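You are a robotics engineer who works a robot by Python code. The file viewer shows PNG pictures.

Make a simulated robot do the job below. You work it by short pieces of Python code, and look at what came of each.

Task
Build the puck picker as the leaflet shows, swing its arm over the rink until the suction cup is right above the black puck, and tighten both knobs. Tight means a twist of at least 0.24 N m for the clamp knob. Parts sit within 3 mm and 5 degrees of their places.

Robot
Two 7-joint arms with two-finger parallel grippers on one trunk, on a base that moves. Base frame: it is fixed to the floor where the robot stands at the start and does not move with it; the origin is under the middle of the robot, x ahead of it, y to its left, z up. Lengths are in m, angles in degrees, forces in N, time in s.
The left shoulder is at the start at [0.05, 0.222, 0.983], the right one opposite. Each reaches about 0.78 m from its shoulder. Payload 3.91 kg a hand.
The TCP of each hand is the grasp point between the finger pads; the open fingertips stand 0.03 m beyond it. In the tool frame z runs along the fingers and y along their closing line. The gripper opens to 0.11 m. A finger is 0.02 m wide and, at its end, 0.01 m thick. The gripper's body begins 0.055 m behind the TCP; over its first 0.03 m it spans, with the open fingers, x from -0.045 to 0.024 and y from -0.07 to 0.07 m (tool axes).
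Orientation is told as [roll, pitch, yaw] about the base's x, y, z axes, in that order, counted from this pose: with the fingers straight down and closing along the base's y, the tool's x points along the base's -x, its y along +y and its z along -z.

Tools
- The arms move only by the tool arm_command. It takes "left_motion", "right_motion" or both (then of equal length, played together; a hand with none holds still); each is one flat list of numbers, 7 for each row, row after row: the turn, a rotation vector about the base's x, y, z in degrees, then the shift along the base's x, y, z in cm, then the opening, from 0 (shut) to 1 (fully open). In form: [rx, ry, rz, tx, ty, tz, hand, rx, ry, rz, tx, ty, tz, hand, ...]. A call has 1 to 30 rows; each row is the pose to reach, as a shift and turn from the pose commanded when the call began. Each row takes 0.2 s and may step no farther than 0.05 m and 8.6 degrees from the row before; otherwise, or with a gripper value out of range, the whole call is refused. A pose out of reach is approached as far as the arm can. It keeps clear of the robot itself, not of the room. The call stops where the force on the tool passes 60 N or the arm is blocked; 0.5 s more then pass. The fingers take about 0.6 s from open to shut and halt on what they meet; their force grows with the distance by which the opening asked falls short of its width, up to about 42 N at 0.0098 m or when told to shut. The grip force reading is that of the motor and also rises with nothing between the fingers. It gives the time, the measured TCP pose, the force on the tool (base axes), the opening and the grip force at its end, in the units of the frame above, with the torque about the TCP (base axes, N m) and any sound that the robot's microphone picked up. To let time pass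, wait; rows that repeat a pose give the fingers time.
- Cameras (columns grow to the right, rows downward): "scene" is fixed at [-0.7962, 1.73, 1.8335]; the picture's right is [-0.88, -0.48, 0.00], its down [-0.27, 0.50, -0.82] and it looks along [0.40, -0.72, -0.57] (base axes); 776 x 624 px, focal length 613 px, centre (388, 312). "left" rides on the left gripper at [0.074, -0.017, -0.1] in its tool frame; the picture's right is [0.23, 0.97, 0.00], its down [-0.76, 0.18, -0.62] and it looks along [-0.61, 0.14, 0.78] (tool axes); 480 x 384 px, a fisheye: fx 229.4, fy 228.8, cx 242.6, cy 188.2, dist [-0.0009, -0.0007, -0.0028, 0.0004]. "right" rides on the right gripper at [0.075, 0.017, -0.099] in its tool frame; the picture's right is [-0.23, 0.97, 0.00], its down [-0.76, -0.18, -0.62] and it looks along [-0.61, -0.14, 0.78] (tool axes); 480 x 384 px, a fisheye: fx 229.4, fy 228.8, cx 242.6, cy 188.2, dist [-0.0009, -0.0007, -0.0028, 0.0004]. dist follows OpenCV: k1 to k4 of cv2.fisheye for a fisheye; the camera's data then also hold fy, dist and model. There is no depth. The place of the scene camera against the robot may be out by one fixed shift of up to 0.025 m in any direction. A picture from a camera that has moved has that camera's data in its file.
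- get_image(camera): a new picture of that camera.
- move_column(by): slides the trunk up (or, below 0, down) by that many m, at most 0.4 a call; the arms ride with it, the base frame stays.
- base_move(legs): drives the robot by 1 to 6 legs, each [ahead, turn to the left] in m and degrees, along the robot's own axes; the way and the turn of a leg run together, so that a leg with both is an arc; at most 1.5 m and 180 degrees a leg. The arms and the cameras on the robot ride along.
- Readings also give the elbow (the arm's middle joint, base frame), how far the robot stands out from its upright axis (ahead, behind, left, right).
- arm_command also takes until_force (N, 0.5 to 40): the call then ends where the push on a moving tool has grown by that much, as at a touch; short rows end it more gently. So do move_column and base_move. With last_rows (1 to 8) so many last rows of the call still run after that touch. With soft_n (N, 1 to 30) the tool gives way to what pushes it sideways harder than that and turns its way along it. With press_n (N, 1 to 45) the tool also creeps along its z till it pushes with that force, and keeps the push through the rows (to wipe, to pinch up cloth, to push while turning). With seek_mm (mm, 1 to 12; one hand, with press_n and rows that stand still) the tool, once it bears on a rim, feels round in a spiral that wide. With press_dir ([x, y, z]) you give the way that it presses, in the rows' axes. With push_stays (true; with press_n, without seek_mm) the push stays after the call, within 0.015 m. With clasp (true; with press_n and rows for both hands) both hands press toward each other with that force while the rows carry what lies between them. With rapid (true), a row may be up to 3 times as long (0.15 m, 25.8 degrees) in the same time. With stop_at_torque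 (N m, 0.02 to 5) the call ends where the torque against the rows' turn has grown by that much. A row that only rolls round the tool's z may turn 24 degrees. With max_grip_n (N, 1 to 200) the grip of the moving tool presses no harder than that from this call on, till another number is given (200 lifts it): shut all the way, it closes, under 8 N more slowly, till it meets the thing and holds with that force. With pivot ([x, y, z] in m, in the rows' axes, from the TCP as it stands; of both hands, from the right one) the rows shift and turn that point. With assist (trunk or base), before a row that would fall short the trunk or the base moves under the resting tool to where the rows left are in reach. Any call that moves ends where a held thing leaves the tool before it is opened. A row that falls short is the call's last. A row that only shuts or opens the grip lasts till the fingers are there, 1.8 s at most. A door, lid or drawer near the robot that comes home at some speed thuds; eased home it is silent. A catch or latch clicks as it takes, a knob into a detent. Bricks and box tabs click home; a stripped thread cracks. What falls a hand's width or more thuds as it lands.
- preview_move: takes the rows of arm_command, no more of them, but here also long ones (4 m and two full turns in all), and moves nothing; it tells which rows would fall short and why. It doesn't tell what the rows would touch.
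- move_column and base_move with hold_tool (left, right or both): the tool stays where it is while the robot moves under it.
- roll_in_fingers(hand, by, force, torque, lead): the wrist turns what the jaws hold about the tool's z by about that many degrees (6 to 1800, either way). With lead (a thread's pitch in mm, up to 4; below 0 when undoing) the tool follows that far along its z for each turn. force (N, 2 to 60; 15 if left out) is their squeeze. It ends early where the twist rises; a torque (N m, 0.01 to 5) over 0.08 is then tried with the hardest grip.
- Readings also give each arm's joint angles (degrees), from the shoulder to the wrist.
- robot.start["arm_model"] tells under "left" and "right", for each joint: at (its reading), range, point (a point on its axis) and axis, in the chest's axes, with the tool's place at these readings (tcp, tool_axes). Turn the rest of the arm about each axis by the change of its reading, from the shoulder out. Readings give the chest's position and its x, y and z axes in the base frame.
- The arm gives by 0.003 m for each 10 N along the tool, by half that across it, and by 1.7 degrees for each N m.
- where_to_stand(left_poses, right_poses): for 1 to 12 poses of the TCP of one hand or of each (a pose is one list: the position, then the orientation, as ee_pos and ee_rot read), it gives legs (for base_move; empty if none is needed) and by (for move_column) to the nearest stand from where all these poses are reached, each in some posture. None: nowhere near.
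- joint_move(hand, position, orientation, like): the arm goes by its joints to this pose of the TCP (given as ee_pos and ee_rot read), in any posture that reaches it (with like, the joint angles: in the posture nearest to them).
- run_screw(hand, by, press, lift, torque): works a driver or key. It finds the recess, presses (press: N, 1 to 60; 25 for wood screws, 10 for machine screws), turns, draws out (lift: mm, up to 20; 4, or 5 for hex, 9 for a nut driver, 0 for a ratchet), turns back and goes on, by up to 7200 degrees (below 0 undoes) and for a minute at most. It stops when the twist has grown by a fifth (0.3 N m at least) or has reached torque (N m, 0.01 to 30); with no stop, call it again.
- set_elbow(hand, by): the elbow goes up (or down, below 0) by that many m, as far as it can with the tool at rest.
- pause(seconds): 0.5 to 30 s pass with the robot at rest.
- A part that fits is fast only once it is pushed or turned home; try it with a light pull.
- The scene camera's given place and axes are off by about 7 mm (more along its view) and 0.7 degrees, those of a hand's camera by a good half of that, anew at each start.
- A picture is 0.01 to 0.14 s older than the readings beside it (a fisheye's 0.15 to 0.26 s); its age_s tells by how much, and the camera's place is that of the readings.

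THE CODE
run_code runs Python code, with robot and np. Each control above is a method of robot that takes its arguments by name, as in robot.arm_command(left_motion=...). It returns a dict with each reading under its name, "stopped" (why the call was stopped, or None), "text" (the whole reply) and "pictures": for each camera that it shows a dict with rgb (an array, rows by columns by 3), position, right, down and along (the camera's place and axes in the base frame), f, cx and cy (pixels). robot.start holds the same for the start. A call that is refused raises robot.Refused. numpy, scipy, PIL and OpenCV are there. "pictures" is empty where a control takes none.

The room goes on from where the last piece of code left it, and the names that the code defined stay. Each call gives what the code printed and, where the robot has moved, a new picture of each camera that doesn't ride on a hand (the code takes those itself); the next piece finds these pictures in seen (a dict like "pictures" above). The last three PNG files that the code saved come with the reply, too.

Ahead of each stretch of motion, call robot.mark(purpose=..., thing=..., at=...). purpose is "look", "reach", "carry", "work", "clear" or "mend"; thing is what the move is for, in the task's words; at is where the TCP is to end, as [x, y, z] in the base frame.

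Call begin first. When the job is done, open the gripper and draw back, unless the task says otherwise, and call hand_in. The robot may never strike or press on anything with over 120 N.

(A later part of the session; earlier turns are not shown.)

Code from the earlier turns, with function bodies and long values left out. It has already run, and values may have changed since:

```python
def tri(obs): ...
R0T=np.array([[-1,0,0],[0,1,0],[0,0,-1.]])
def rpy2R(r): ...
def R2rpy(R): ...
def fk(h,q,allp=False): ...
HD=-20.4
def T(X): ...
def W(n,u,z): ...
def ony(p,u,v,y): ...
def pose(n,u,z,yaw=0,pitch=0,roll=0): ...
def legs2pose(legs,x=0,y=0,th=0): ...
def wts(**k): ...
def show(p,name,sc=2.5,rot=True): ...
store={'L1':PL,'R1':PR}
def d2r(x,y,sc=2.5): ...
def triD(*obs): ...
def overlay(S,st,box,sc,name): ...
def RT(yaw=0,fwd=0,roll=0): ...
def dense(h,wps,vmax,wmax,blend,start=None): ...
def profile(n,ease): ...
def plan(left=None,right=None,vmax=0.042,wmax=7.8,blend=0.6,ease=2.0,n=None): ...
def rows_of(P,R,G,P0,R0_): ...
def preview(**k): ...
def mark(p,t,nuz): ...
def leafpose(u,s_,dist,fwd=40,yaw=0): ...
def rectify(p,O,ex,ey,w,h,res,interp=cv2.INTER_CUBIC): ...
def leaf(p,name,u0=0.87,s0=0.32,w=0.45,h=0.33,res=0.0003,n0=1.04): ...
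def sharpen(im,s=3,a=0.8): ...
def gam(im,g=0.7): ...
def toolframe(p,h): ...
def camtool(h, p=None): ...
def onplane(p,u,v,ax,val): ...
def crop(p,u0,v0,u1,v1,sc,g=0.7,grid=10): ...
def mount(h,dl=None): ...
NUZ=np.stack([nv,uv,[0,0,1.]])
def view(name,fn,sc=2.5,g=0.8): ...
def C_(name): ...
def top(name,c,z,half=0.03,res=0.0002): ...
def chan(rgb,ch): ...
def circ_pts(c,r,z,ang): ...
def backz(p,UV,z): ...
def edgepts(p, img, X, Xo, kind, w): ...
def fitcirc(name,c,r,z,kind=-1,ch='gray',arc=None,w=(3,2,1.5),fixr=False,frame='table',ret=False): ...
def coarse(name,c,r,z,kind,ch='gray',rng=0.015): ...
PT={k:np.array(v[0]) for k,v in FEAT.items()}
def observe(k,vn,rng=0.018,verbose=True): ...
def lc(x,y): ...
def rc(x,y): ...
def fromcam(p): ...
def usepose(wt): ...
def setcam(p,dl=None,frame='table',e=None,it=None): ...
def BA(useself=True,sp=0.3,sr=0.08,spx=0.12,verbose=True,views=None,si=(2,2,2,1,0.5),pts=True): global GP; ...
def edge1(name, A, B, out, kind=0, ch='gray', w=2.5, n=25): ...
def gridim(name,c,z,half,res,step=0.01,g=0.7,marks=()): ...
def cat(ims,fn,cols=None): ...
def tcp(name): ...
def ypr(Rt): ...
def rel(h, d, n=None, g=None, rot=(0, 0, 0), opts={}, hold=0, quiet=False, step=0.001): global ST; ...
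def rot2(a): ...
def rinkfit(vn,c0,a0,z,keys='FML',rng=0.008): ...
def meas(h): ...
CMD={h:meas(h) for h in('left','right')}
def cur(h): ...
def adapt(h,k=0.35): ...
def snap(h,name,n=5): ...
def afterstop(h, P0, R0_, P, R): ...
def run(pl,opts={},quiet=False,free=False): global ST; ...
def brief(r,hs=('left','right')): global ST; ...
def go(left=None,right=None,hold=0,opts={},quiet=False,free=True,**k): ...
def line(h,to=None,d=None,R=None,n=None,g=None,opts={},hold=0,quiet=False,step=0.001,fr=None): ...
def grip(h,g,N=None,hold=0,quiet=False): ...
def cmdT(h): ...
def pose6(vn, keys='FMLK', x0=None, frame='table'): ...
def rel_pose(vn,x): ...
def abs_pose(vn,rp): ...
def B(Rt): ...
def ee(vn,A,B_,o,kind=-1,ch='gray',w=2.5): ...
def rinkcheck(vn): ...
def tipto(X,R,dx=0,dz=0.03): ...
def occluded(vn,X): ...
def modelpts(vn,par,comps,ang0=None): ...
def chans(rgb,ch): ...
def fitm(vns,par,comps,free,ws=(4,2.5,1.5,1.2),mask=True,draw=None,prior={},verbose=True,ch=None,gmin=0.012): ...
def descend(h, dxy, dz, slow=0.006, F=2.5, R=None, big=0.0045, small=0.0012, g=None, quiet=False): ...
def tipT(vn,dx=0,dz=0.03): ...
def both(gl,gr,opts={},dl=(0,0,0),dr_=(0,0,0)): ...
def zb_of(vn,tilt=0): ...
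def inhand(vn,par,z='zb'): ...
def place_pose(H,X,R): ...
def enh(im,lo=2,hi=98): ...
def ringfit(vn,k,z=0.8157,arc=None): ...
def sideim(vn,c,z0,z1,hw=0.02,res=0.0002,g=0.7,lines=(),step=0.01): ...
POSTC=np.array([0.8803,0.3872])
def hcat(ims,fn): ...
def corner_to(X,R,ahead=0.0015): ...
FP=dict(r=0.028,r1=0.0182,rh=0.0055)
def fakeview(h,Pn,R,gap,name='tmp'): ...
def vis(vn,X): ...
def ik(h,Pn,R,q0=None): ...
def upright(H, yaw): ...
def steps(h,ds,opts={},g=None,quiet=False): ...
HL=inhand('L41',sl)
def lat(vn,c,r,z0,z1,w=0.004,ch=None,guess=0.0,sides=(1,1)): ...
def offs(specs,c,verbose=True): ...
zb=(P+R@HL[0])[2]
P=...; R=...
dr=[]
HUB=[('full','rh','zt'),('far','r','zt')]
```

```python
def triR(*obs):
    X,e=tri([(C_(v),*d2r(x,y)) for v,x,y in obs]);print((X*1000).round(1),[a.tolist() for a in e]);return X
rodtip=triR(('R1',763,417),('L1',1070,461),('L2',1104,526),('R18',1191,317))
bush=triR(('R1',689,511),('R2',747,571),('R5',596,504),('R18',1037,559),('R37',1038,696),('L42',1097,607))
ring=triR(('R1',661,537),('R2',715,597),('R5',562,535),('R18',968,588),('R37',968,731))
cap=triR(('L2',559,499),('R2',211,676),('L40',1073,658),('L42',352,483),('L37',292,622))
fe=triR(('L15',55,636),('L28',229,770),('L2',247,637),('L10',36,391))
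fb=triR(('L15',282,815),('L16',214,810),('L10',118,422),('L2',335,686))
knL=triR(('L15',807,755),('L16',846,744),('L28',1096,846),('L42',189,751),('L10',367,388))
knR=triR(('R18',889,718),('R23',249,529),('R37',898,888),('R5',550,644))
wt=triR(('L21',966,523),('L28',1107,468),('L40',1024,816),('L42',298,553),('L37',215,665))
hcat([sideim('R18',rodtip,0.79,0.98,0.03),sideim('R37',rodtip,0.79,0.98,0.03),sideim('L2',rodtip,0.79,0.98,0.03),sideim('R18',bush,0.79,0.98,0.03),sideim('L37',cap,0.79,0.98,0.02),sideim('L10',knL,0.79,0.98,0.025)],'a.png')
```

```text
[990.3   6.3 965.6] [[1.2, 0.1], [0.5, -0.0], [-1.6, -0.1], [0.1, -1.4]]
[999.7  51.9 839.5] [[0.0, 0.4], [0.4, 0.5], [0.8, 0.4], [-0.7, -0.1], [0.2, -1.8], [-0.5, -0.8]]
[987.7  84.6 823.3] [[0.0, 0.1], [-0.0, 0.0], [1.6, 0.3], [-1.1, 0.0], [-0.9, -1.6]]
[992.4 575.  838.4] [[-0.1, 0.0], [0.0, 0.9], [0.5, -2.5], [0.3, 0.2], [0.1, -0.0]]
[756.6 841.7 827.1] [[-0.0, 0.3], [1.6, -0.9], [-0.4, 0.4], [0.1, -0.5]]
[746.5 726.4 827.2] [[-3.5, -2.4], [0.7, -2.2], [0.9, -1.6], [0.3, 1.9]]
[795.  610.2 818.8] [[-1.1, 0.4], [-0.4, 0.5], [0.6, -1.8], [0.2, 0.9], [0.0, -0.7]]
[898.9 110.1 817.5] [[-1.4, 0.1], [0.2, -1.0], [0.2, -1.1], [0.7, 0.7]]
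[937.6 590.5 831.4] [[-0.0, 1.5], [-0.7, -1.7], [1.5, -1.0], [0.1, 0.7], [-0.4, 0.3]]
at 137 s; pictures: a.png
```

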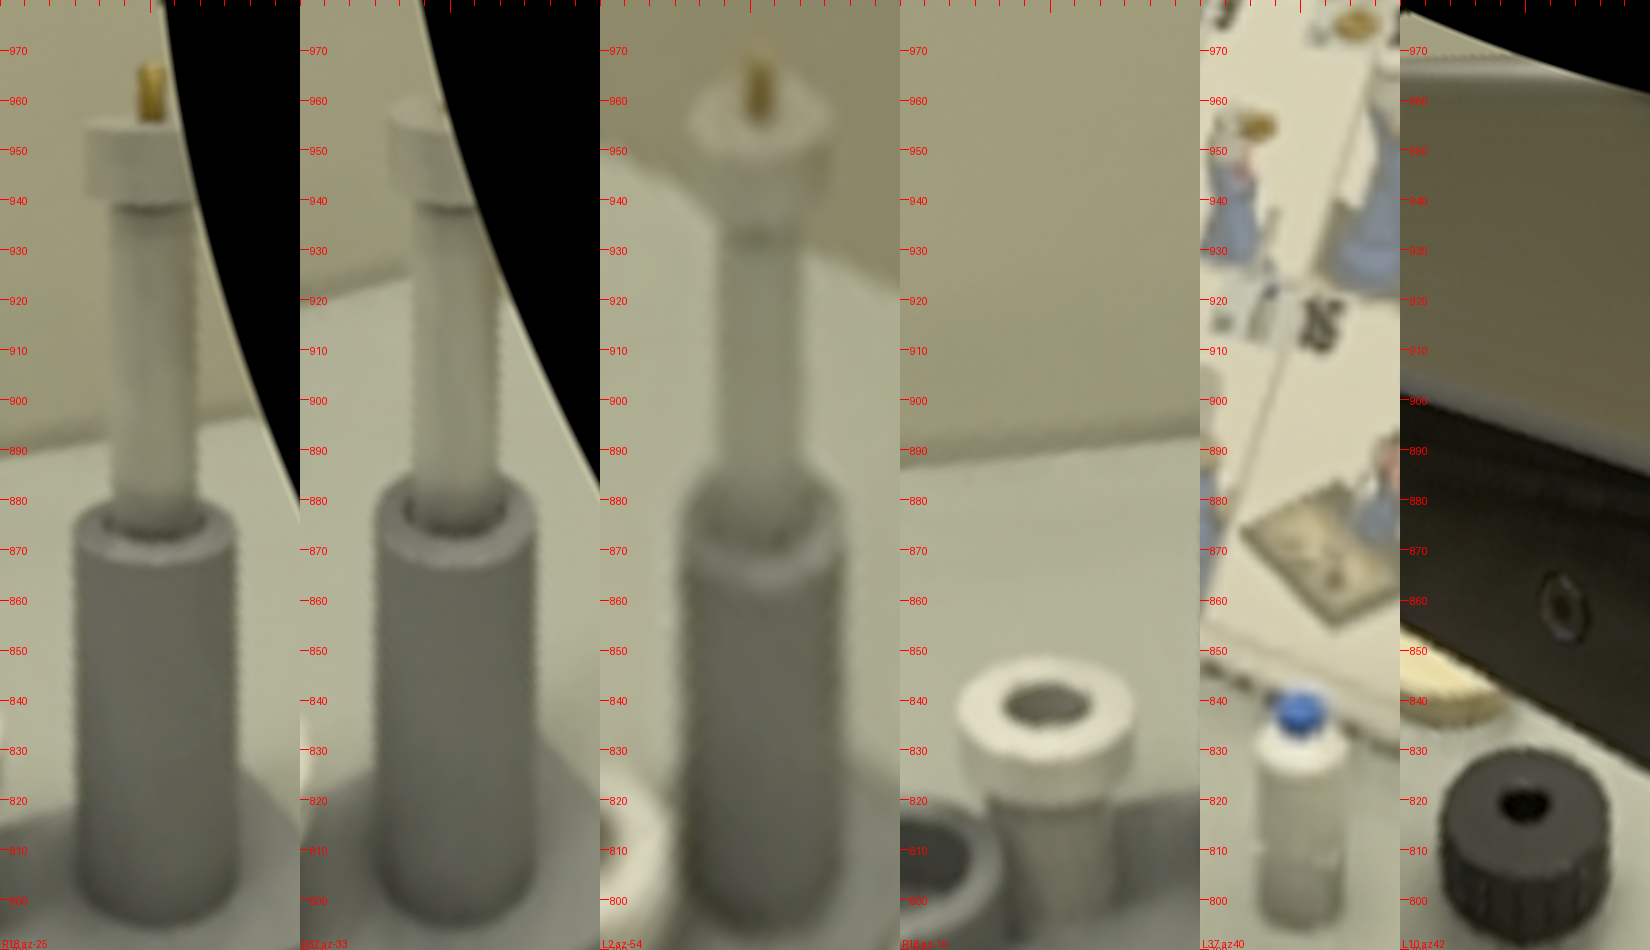

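```python
mark('clear','the blue sleeve',cmdT('left')+[0,0,0.10]);grip('left',0.48,quiet=True)
r=robot.move_column(by=0.10,hold_tool='right');ST=r
CMD['left']=(CMD['left'][0]+[0,0,0.10],CMD['left'][1]);brief(r);adapt('left',0.6);adapt('right',0.6)
snap('left','L46');snap('right','R46',8)
hcat([sideim('R46',POSTC,0.79,0.96,0.035),sideim('R40',POSTC,0.79,0.96,0.035)],'a.png');view('L46','left.png')
def toolview(name,new):
    # pseudo view whose 'table' frame is the hand's: x_t=-tool x, y, z up = -tool z ; TCP at origin
    p=dict(store[name]);p.pop('e',None);p['P']=np.zeros(3);p['R']=NUZ.T@R0T;store[new]=p;return new
dr=[];WS=[('far','r','zt'),('near','r','zb'),('far','rh','zb'),('near','rh','zt')]
for zt in(-0.024,-0.026):
    fitm(toolview('R46','T'),dict(n=-0.001,u=0,r=0.015,rh=0.0055,zt=zt,zb=zt-0.005),WS,['n','u','r','rh','zb'],draw=dr,ws=(3,2,1.2))
cat(dr,'b.png')
```

```text
t 139.3 stopped: None
left nuz [ 879.6  386.2 1003.3] rot [-0.1 -0.4 -0.2] cmd [ 881.2  385.  1004.7] [-0.1 -0.1 -0.1] F [0.6 0.3 0.9] M [0.01 0.   0.01] gap 0.0526 0.1 q [  99   17 -101   97  -82   81 -101]
right nuz [871.3 210.6 977.1] rot [ -0.1 -30.1  40.1] cmd [870.4 210.5 979.4] [ -0. -30.  40.] F [-0.4  0.1  0.2] M [-0.01  0.02 -0.01] gap 0.0313 12.5 q [ 103   60 -116  130 -113   49 -143]
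['T'] {'n': -0.37, 'u': -0.19, 'r': 15.95, 'rh': 6.11, 'zb': -27.31} med 0.16 n 88
['T'] {'n': 0.71, 'u': -0.43, 'r': 16.22, 'rh': 6.17, 'zb': -29.29} med 0.15 n 88
at 139 s; pictures: scene, a.png, left.png, b.png
```

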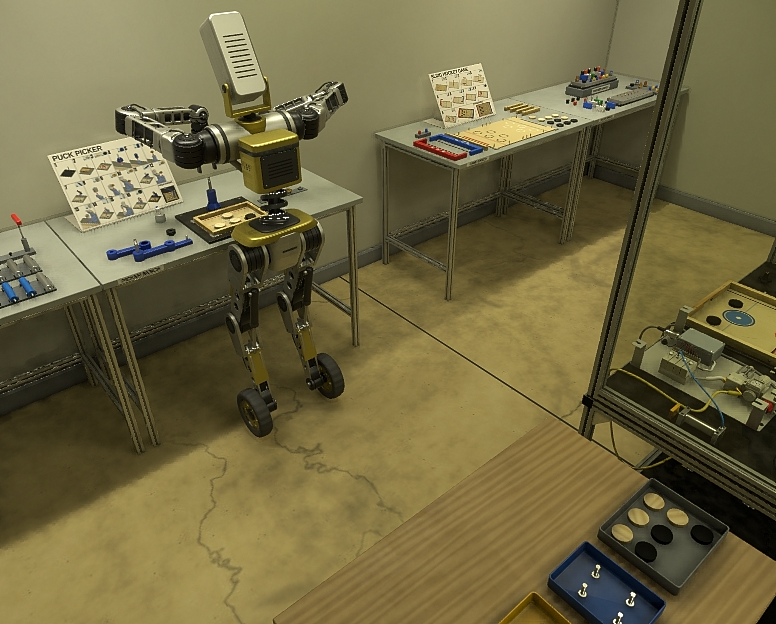

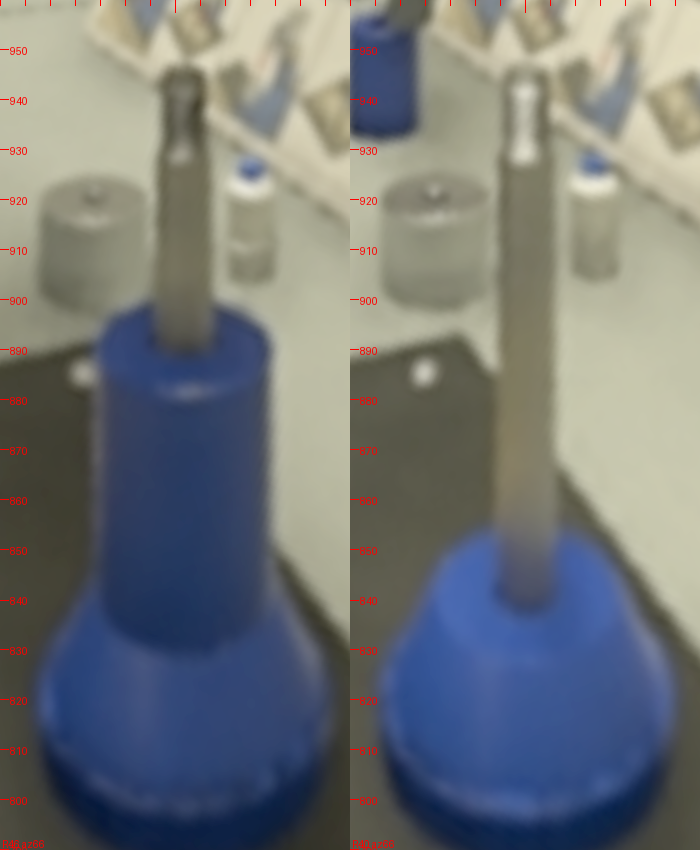

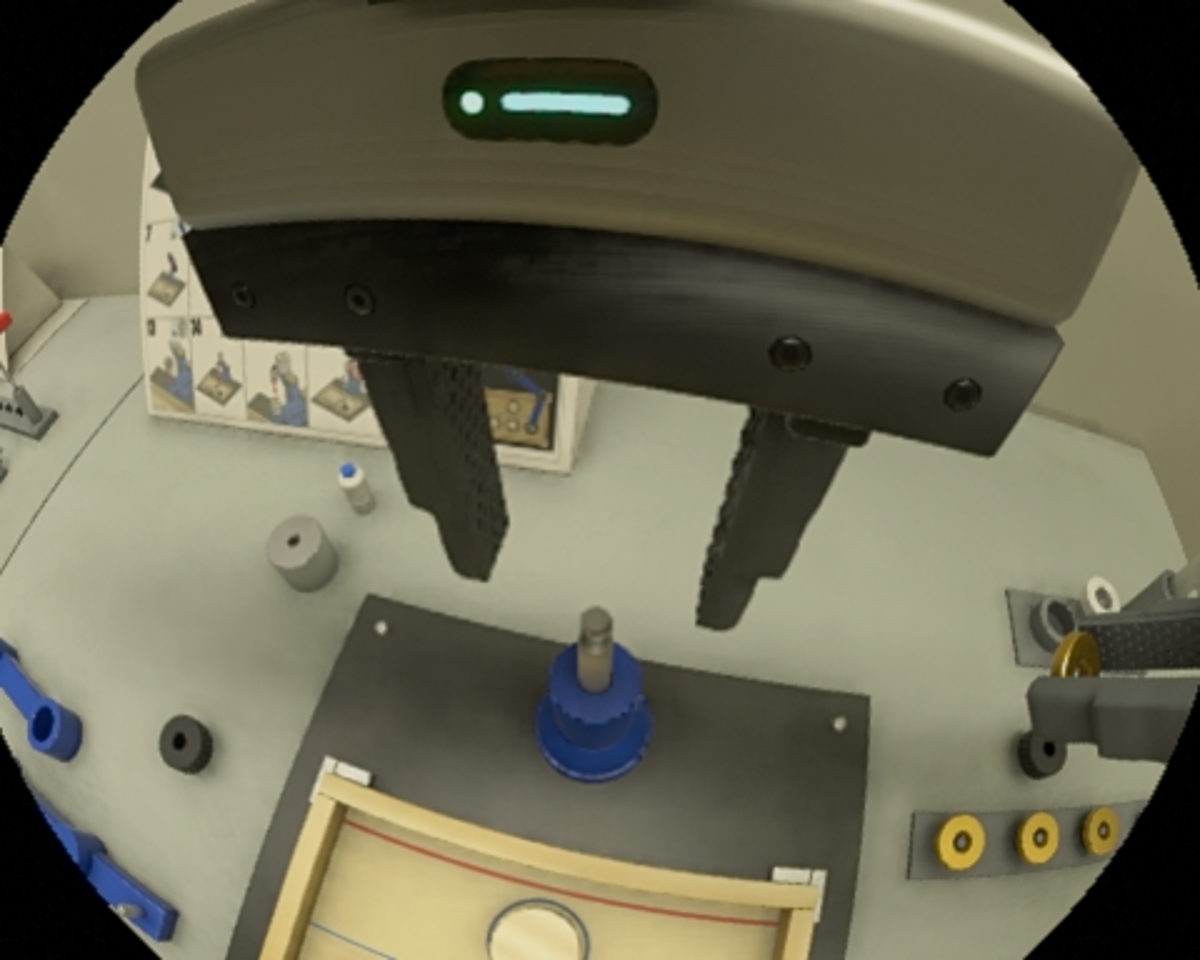

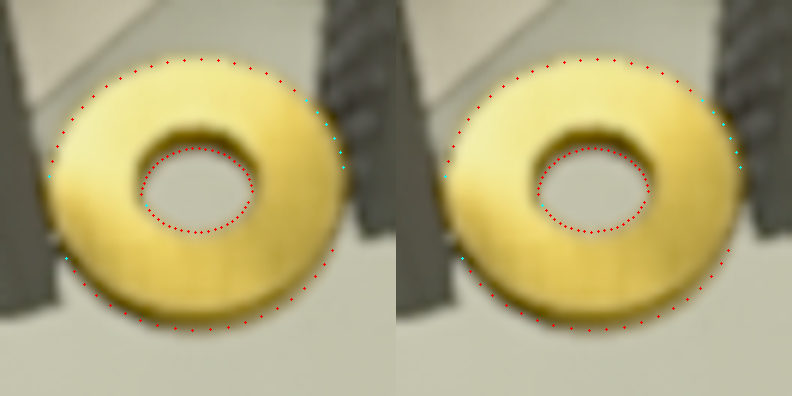

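```python
HR=(np.array([0.0001,-0.0002,0.0286]),np.array([0,0,-1.]))
RR=RT(20);hr=place_pose(HR,(*POSTC,0.951),RR);AH=np.array([0.684,0.662])
lw=[((0.84,0.48,1.0),RT(18),0.5),((0.70,0.645,0.93),RT(70),0.5),((*AH,0.895),RT(78),0.5),((*AH,0.868),RT(78),0.5)]
rw=[((0.875,0.27,1.0),RT(32,18)),(hr+[0,-0.01,0.018],RR),(hr,RR)]
pv=preview(left=lw,right=rw,vmax=0.036)
if 'every row' in pv['text']:
    mark('carry','a brass washer',hr-[0,0,0.06])
    r=go(left=lw,right=rw,vmax=0.036,blend=0.5,ease=2.5)
    snap('left','L47');snap('right','R47');view('L47','left.png');view('R47','right.png')
    P,R=tcp('R47');X=P+R@HR[0];print(X,T(store['R47']['P0'])-P)
    hcat([gridim('R47',POSTC,0.946,0.025,0.0001,0.005,marks=[(*X[:2],0.0058)]),sideim('R47',POSTC,0.84,0.97,0.03,0.00026)],'a.png')
```

```text
preview 14 rows: left hand would fall short: row 10, 11, 12 (row 10: joint 4 at its end (1 is at the shoulder); short by 0.01 m and 2.0 degrees; another posture of the arm reaches the last pose; with assist the robot looks for a place from which the rows are in reach)
at 139 s; pictures: scene
```

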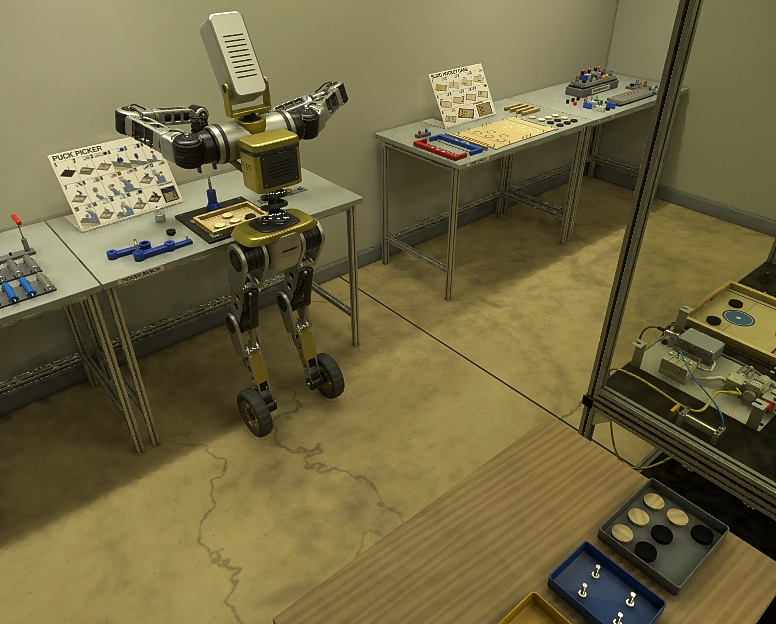

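```python
p_,r_,pts=fk('left',[90,60,-110,144,-90,70,0],True);print('min wrist distance',np.linalg.norm(pts[5]-pts[1]))
lw=[((0.85,0.48,1.0),RT(18),0.5),((0.765,0.63,0.915),RT(62),0.5),((0.715,0.655,0.878),RT(78),0.5),((*AH,0.867),RT(78),0.5)]
pv=preview(left=lw,right=rw,vmax=0.036,blend=0.5,ease=2.5)
if 'every row' in pv['text']:
    mark('carry','a brass washer',hr-[0,0,0.06])
    r=go(left=lw,right=rw,vmax=0.036,blend=0.5,ease=2.5)
    snap('left','L47');snap('right','R47');view('L47','left.png');view('R47','right.png')
    P,R=tcp('R47');X=P+R@HR[0];print(X,T(store['R47']['P0'])-P)
    hcat([gridim('R47',POSTC,0.946,0.025,0.0001,0.005,marks=[(*X[:2],0.0058)]),sideim('R47',POSTC,0.84,0.97,0.03,0.00026)],'a.png')
```

```text
min wrist distance 0.21907906190477744
preview 14 rows: every row is in reach
t 143.1 stopped: None
left nuz [684.  662.1 866.8] rot [-0.1  0.4 78.3] cmd [684.  662.1 866.9] [-0.   0.1 78.1] F [0.8 0.3 0.3] M [-0.03 -0.01  0.  ] gap 0.0598 0.0 q [  82   87 -122  143 -124   67  -39]
right nuz [878.7 386.2 979.7] rot [ 0.   0.1 20. ] cmd [879.8 387.  979.6] [ 0.  0. 20.] F [-0.8  0.5 -0.1] M [-0.    0.01  0.  ] gap 0.0313 12.5 q [ 100   10 -107   92  -80   75 -121]
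[0.8804 0.387  0.9511] [-0.0018 -0.0012  0.    ]
at 143 s; pictures: scene, left.png, right.png, a.png
```

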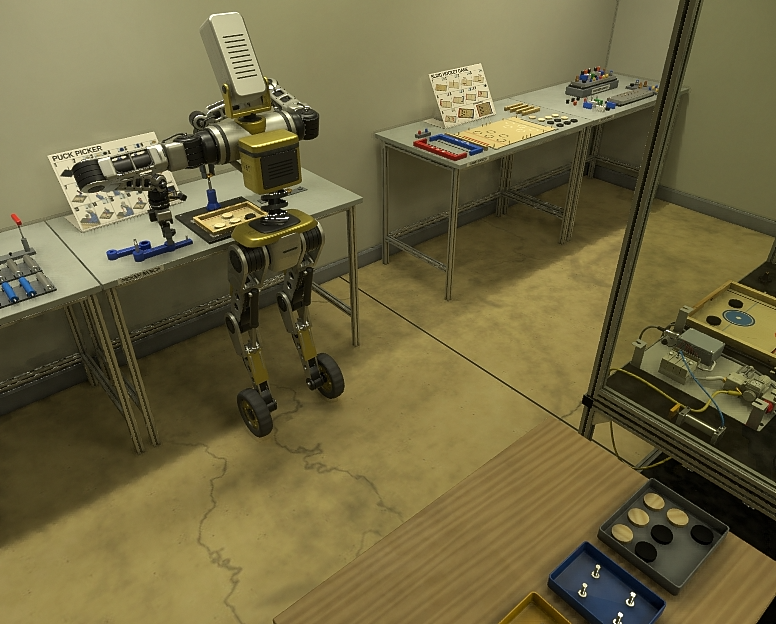

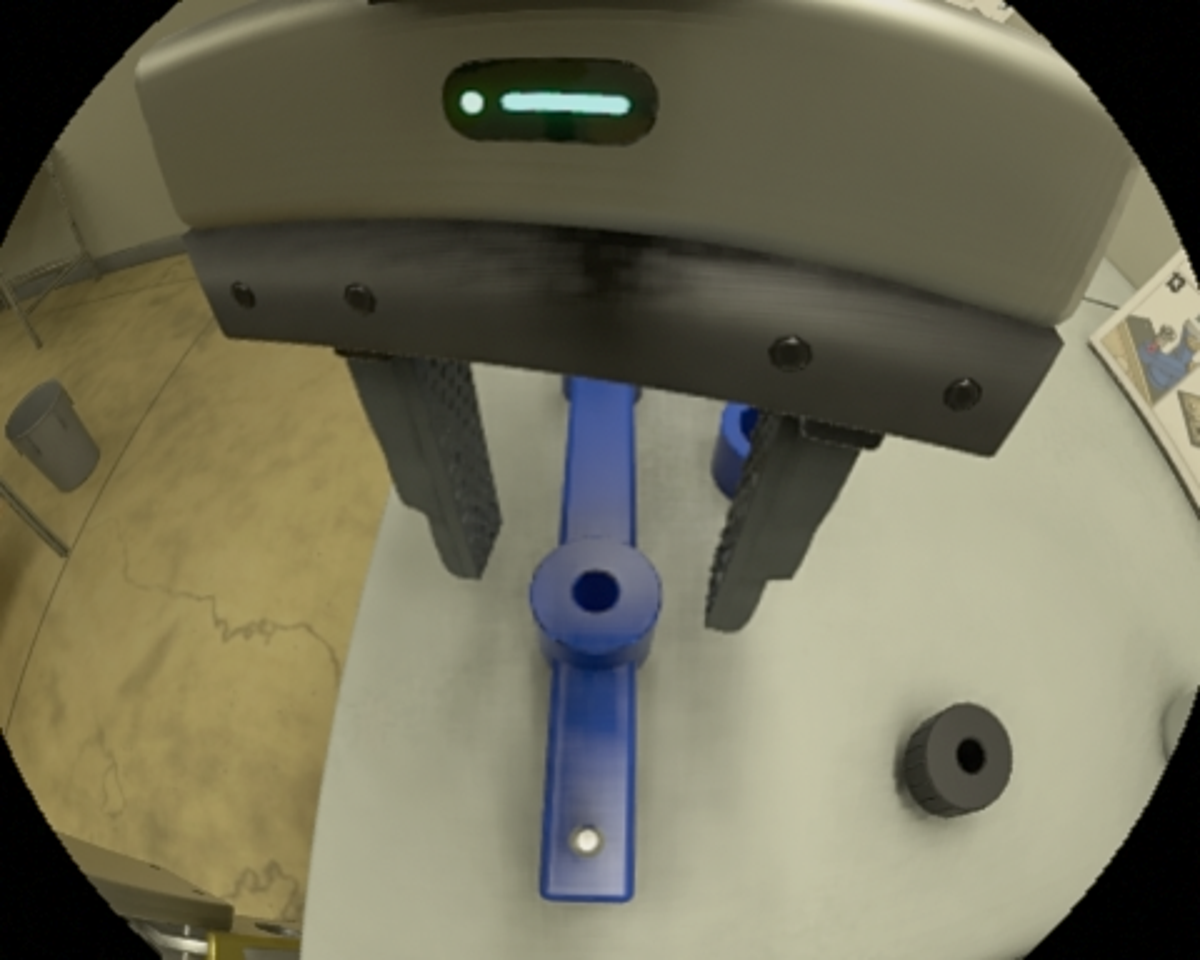

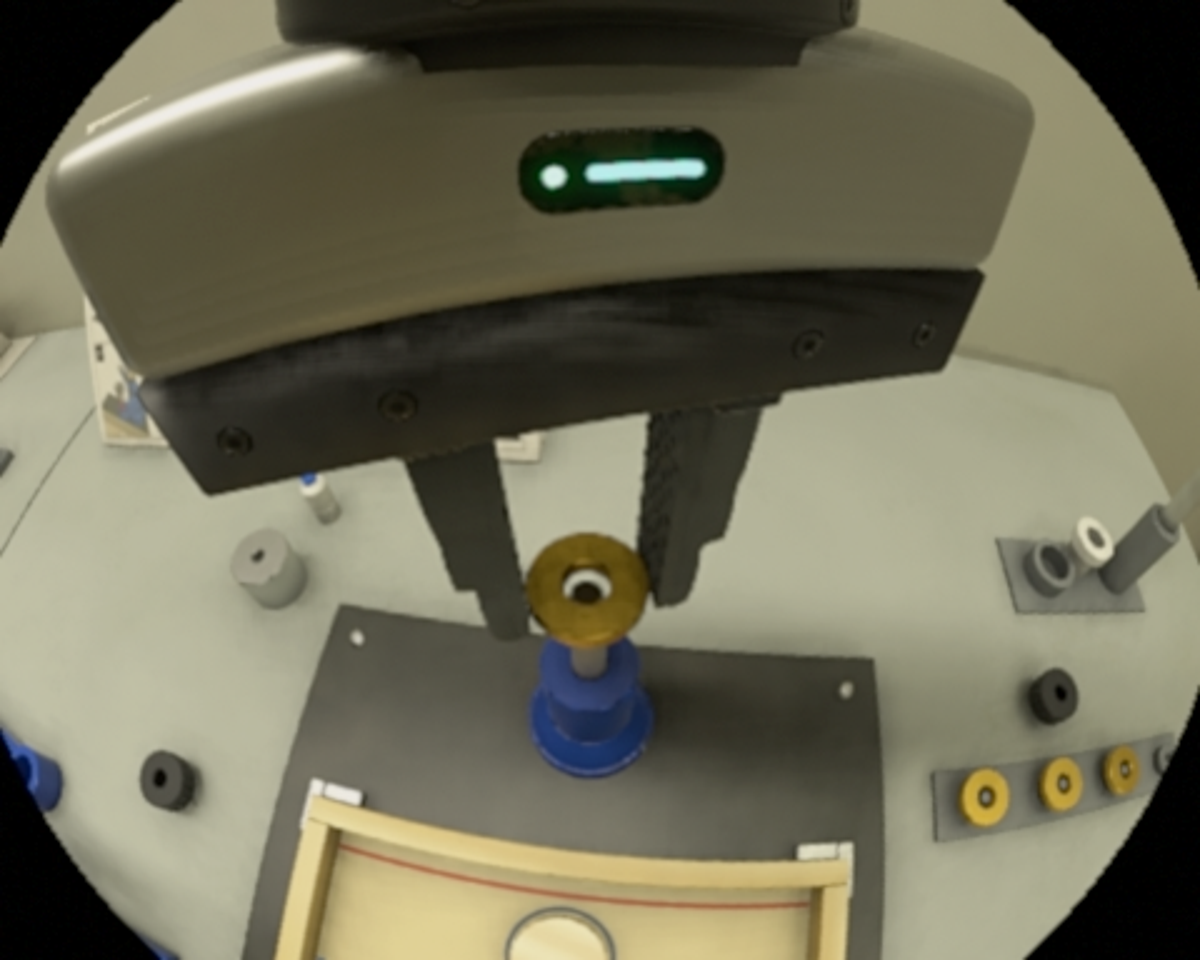

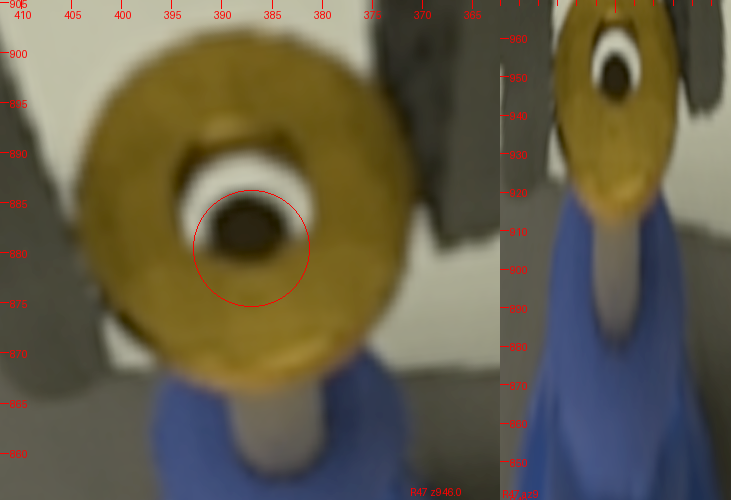

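```python
def postby(vn,z=0.814):
    o=[fitcirc(vn,PT[k],0.003,z,-1,'gray') for k in('screwL','screwR')];a,b=o[0]['c'],o[1]['c'];m=(a+b)/2;e=(a-b)/np.linalg.norm(a-b)
    c=m-0.0238*np.array([e[1],-e[0]]);print(vn,'post by screws',(c*1000).round(1),'span',round(np.linalg.norm(a-b)*1000,1),'yaw',np.degrees(np.arctan2(-e[0],e[1])).round(2));return c
c=postby('R47');postby('L46');print(gridim('L46',POSTC,0.946,0.02,0.0001,0.005).save('b.png'))
tgt=(c+[0.8823,0.3875])/2;d=tgt-X[:2];print(d)
r=descend('right',d,0.028,slow=0.026,small=0.002,F=4)
snap('right','R48');P,R=tcp('R48');X=P+R@HR[0];print(X)
if not r['stopped']:
    r=descend('right',(0,0),0.037,slow=0.009,F=6,big=0.005,small=0.0015)
    snap('right','R48');P,R=tcp('R48');X=P+R@HR[0];print(X)
crop(store['R48'],195,95,295,215,7,0.6).rotate(180).save('a.png')
```

```text
R47 post by screws [882.9 387.1] span 259.6 yaw 0.04
L46 post by screws [880.6 386.9] span 258.7 yaw -0.11
None
[0.0022 0.0002]
t 146.3 stopped: None
right nuz [883.4 386.6 951.6] rot [-0.1  0.1 20. ] cmd [881.9 387.2 951.6] [ 0.  0. 20.] F [-1.1 -0.1 -0.1] M [ 0.    0.04 -0.01] gap 0.0313 12.2 q [  97    9 -108   91  -82   73 -121]
[0.8831 0.3868 0.9221]
t 148.8 stopped: stopped in row 10 (right hand): the force on the tool changed by as much as was asked; the commanded pose now lies on the row's line, as far along as 
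right nuz [883.  386.7 922.5] rot [ 0.   0.1 20. ] cmd [881.9 387.2 922.5] [ 0.  0. 20.] F [ 0.5 -1.  -0.4] M [ 0.03  0.03 -0.01] gap 0.0313 12.6 q [  94    8 -110   90  -85   70 -120]
[0.8831 0.3889 0.8937]
at 149 s; pictures: scene, b.png, a.png
```

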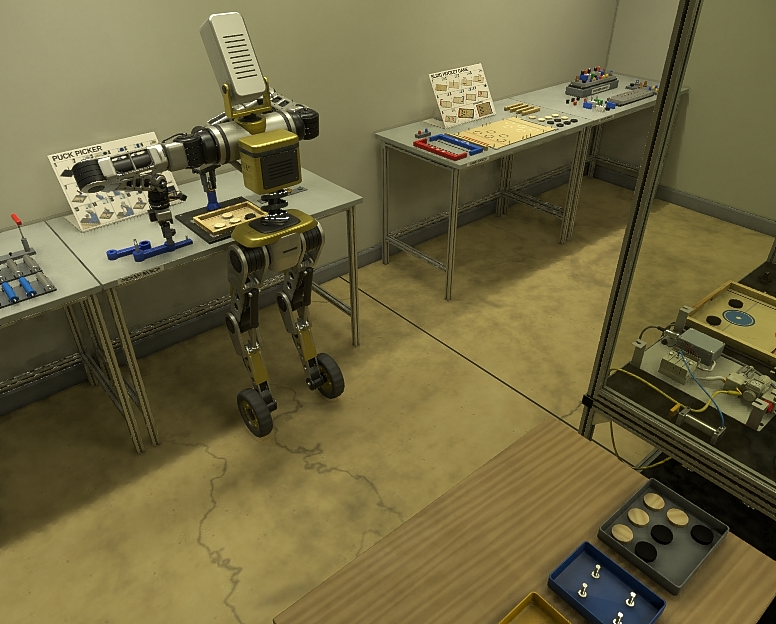

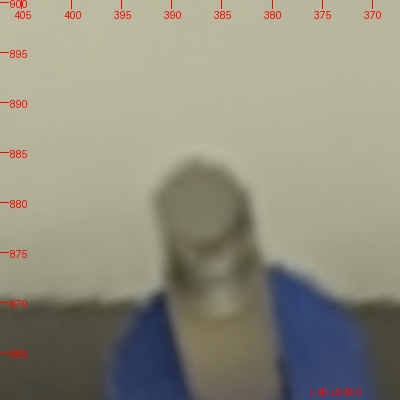

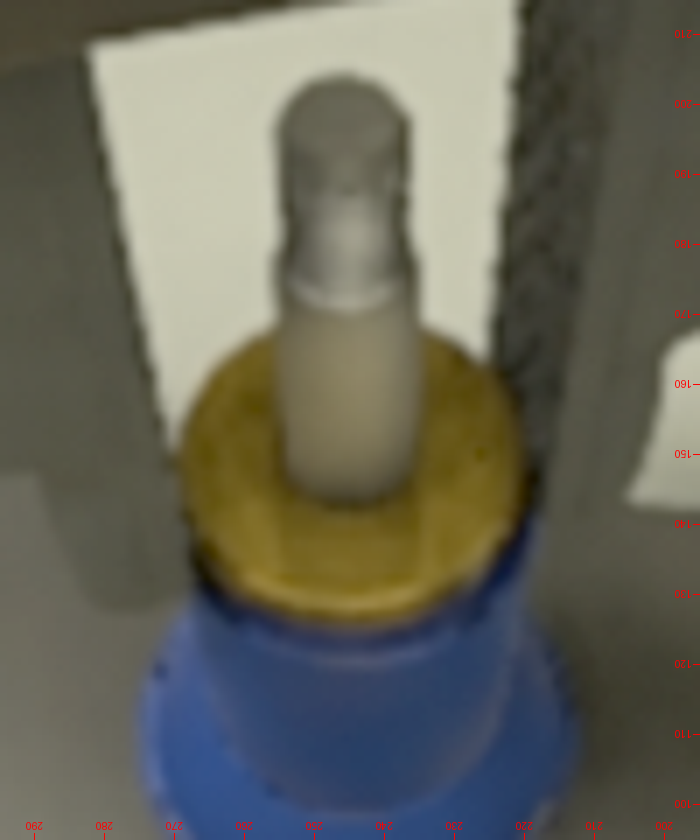

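```python
cr=cmdT('right');W3=np.array([0.8415,0.0565])
rw=[(cr+[-0.025,-0.009,0.04],None,0.42),((0.835,0.30,0.975),RT(12),0.42),((0.84,0.09,0.91),RT(0),0.42),((*W3,0.885),RT(0),0.42),((*W3,0.862),RT(0),0.42)]
mark('clear','a brass washer',cr+[-0.025,-0.009,0.04]);grip('right',0.42,quiet=True)
snap('right','R49')
mark('reach','the second brass washer',(*W3,0.84))
r=go(right=rw,vmax=0.038,blend=0.45);snap('right','R50')
dr=[];HUB2=[('full','rh','zt'),('full','r','zt')]
h1=fitm('L47',dict(n=0.684,u=0.662,r=0.0175,rh=0.006,zt=0.828),HUB2,['n','u','r','rh'],draw=dr,ws=(5,3,2,1.2));t=tipT('L47');print(t)
mark('reach','the long blue arm',(*AH,0.831))
r=descend('left',(h1['n']-t[0],h1['u']-t[1]),0.039,slow=0.007)
if r['left_ee_pos'][2]<0.834:
    r=grip('left',0,30);snap('left','L48');z0=zb_of('L48')
    h1=fitm('L48',dict(h1,zt=z0+0.028),HUB2,['n','u','r','rh'],draw=dr,ws=(5,3,2,1.2));h1['zb']=z0;HL=inhand('L48',h1);view('L48','left.png')
dr.append(crop(store['R49'],195,95,295,215,4,0.6).rotate(180));cat(dr,'a.png')
```

```text
t 152.4 stopped: None
right nuz [841.2  58.1 858. ] rot [ 0.  -0.1 -0.1] cmd [841.4  57.  860.6] [-0. -0. -0.] F [ 1.1 -0.2 -0.3] M [0. 0. 0.] gap 0.0462 0.0 q [  94   65 -124  111 -100   61 -133]
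['L47'] {'n': 682.72, 'u': 662.53, 'r': 17.95, 'rh': 6.23} med 0.12 n 90
[0.683  0.6636 0.835 ]
t 155.7 stopped: stopped in row 14 (left hand): the force on the tool changed by as much as was asked; the commanded pose now lies on the row's line, as far along as t
left nuz [683.6 661.  828.9] rot [ 0.   0.5 78.3] cmd [683.7 660.9 828.9] [-0.   0.1 78.1] F [-0.2  0.8 -0.1] M [0.04 0.04 0.02] gap 0.0552 0.1 q [  76   82 -124  138 -130   62  -34]
t 157.0 stopped: None
left nuz [683.9 661.7 828.9] rot [ 0.1  0.5 78.3] cmd [683.7 660.9 828.9] [-0.   0.1 78.1] F [-0.2 -0.1 -0.4] M [-0.02  0.02  0.  ] gap 0.0357 24.7 q [  76   82 -124  138 -130   62  -34]
 > left_mean force [0.08, 0.17, 0.09]
 > right_mean force [-0.06, -0.11, 0.01]
['L48'] {'n': 681.64, 'u': 662.42, 'r': 18.05, 'rh': 6.66} med 0.24 n 78
in hand [-1.16  0.47 30.26] axis [ 0.0073 -0.002  -1.    ]
at 157 s; pictures: scene, left.png, a.png
```

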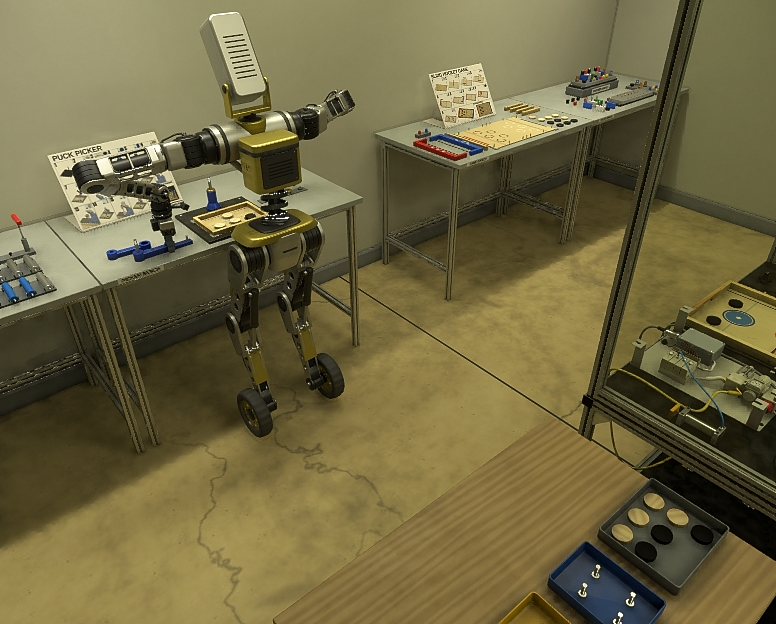

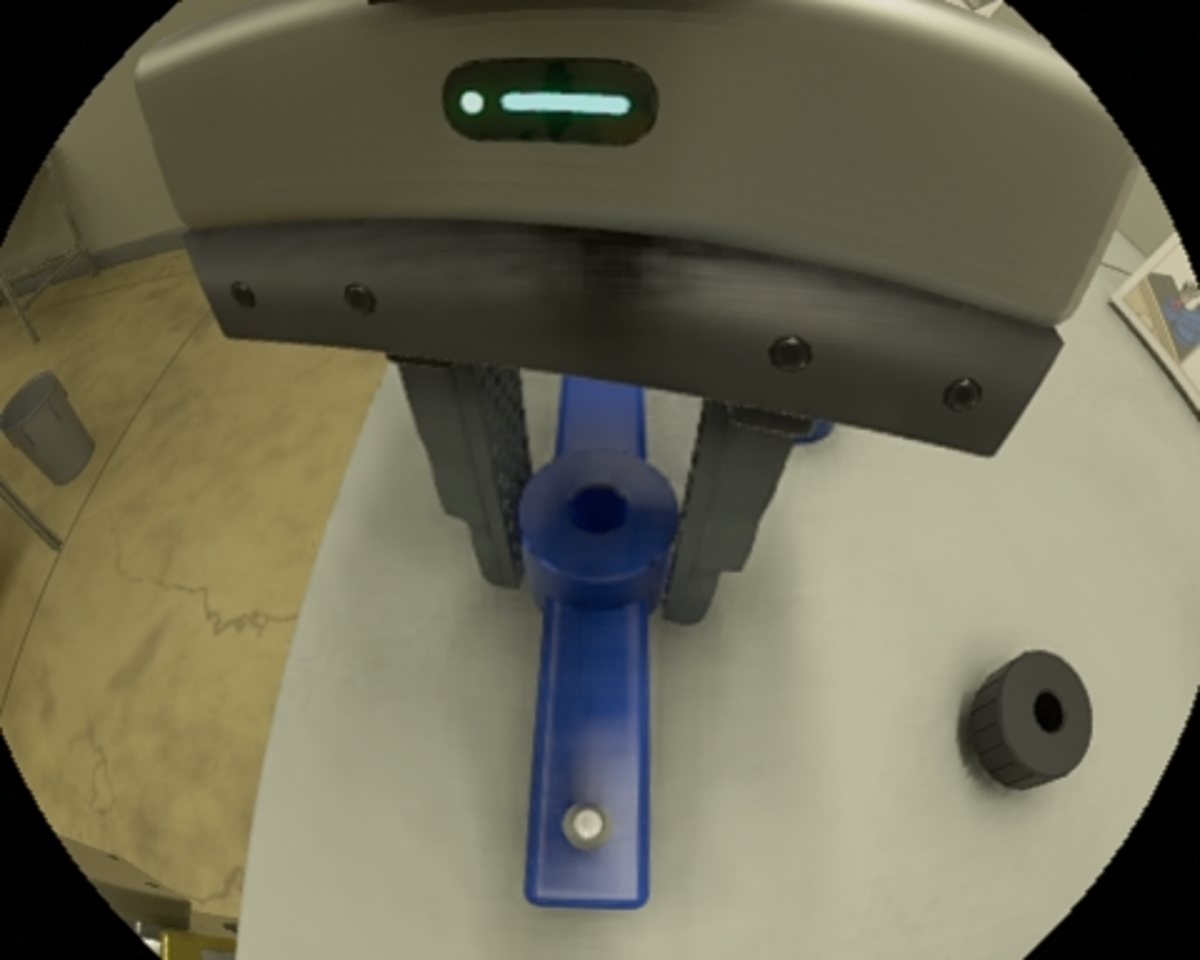

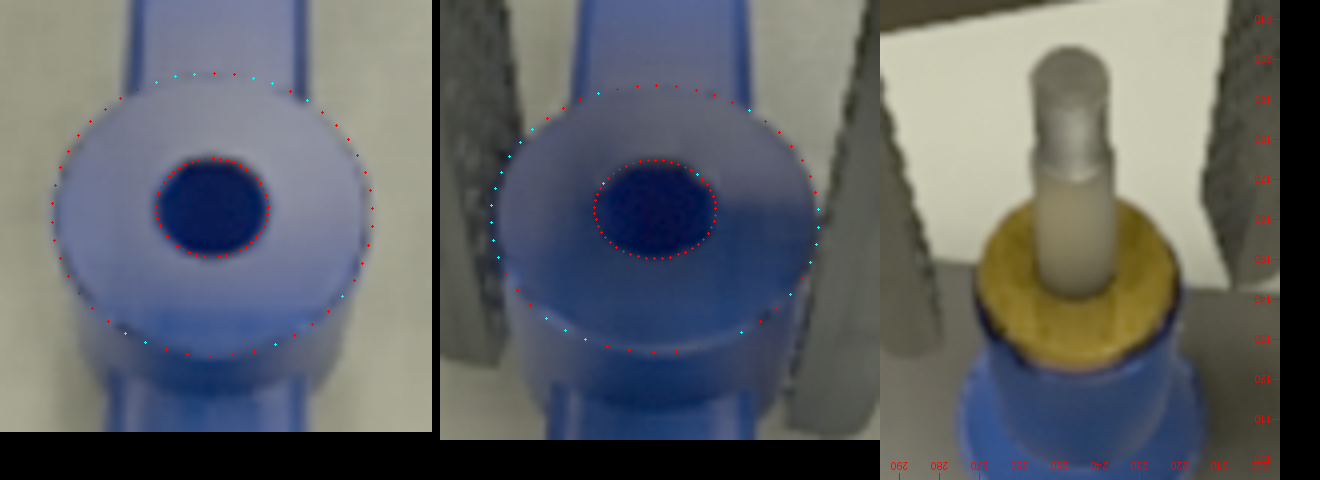

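```python
RA=upright(HL,248);hl=place_pose(HL,(*POSTC,0.952),RA);cl=cmdT('left');print(hl,R2rpy(RA)-[0,0,HD])
lw=[(cl+[0.002,0,0.038],None),((0.745,0.655,0.905),RT(88)),((0.81,0.59,0.985),RT(140)),((0.86,0.47,1.0),RT(205)),(hl+[0,0.005,0.014],RA),(hl,RA)]
pv=preview(left=lw,vmax=0.03,blend=0.45,ease=2.5)
pl=plan(left=lw,vmax=0.03,blend=0.45,ease=2.5);P0,R0_=CMD['left'];out=[]
pts=np.array([[0,u,0] for u in np.linspace(-0.085,0.138,24)])
for P,R in zip(*pl['left'][:2]):
    X=T(P)+T((R@HL[0]))+pts@(NUZ@R@R0_.T@NUZ.T).T
    out.append((np.hypot(X[:,0]-POSTC[0],X[:,1]-POSTC[1]).min(),X[0,2],X[:,0].min()))
print(np.round(out,3).T)
```

```text
[0.8803 0.3882 0.9823] [  -0.1158    0.4168 -112.0008]
preview 27 rows: every row is in reach
[[0.273 0.27  0.254 0.233 0.215 0.199 0.186 0.176 0.169 0.165 0.163 0.161 0.158 0.156 0.151 0.141 0.128 0.112 0.094 0.075 0.057 0.041 0.026 0.013 0.005 0.001
  0.002]
 [0.808 0.828 0.849 0.864 0.879 0.891 0.903 0.915 0.926 0.938 0.95  0.955 0.957 0.959 0.961 0.963 0.965 0.966 0.968 0.969 0.969 0.968 0.968 0.967 0.965 0.957
  0.952]
 [0.684 0.686 0.697 0.711 0.716 0.709 0.702 0.696 0.691 0.688 0.687 0.686 0.685 0.688 0.692 0.699 0.709 0.721 0.736 0.752 0.768 0.786 0.806 0.826 0.847 0.855
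  0.856]]
at 157 s; pictures: scene
```

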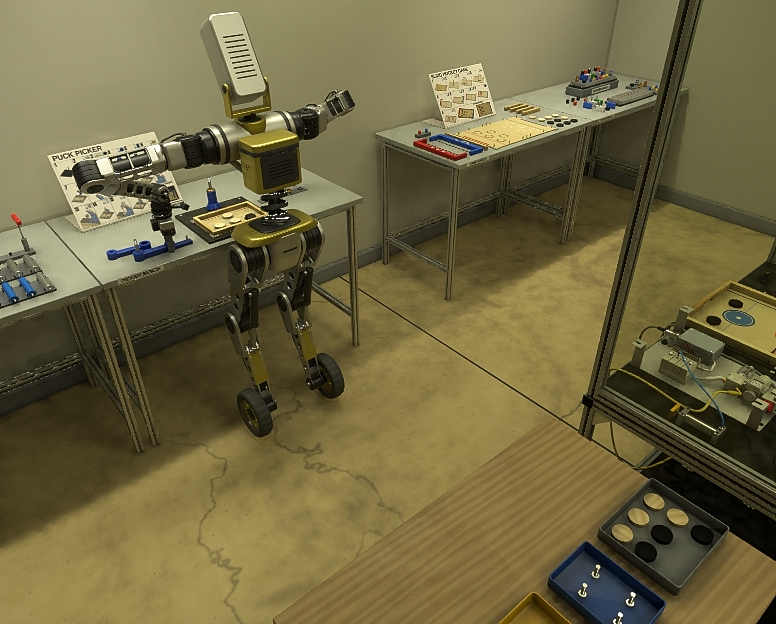

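```python
mark('carry','the long blue arm',hl-[0,0,0.056])
r=run(pl,free=True)
snap('left','L49');view('L49','left.png');P,R=tcp('L49');X=P+R@HL[0];print(X,R@HL[1],T(store['L49']['P0'])-P)
dr=[];hh=fitm('L49',dict(h1,n=X[0],u=X[1],zt=X[2]+0.028),HUB2,['n','u','r','rh'],draw=dr,ws=(3,2,1.2))
snap('right','R51');view('R51','right.png')
try: c=postby('L49')
except Exception as e: print(e)
hcat([gridim('L49',POSTC,0.822,0.05,0.0002)]+dr,'a.png')
```

```text
t 162.8 stopped: None
left nuz [880.6 389.9 984.3] rot [  -0.1    0.7 -112.1] cmd [880.4 388.8 983. ] [  -0.1    0.5 -112. ] F [ 0.5 -0.1 -1.1] M [0.07 0.02 0.  ] gap 0.0357 25.2 q [ 93  17 -99  97 -88  83 147]
[0.8821 0.3881 0.9532] [ 0.0008 -0.0051  1.    ] [-0.0015  0.0009  0.0008]
['L49'] {'n': 881.96, 'u': 387.96, 'r': 17.86, 'rh': 6.57} med 0.27 n 84
'NoneType' object is not subscriptable
at 163 s; pictures: scene, left.png, right.png, a.png
```

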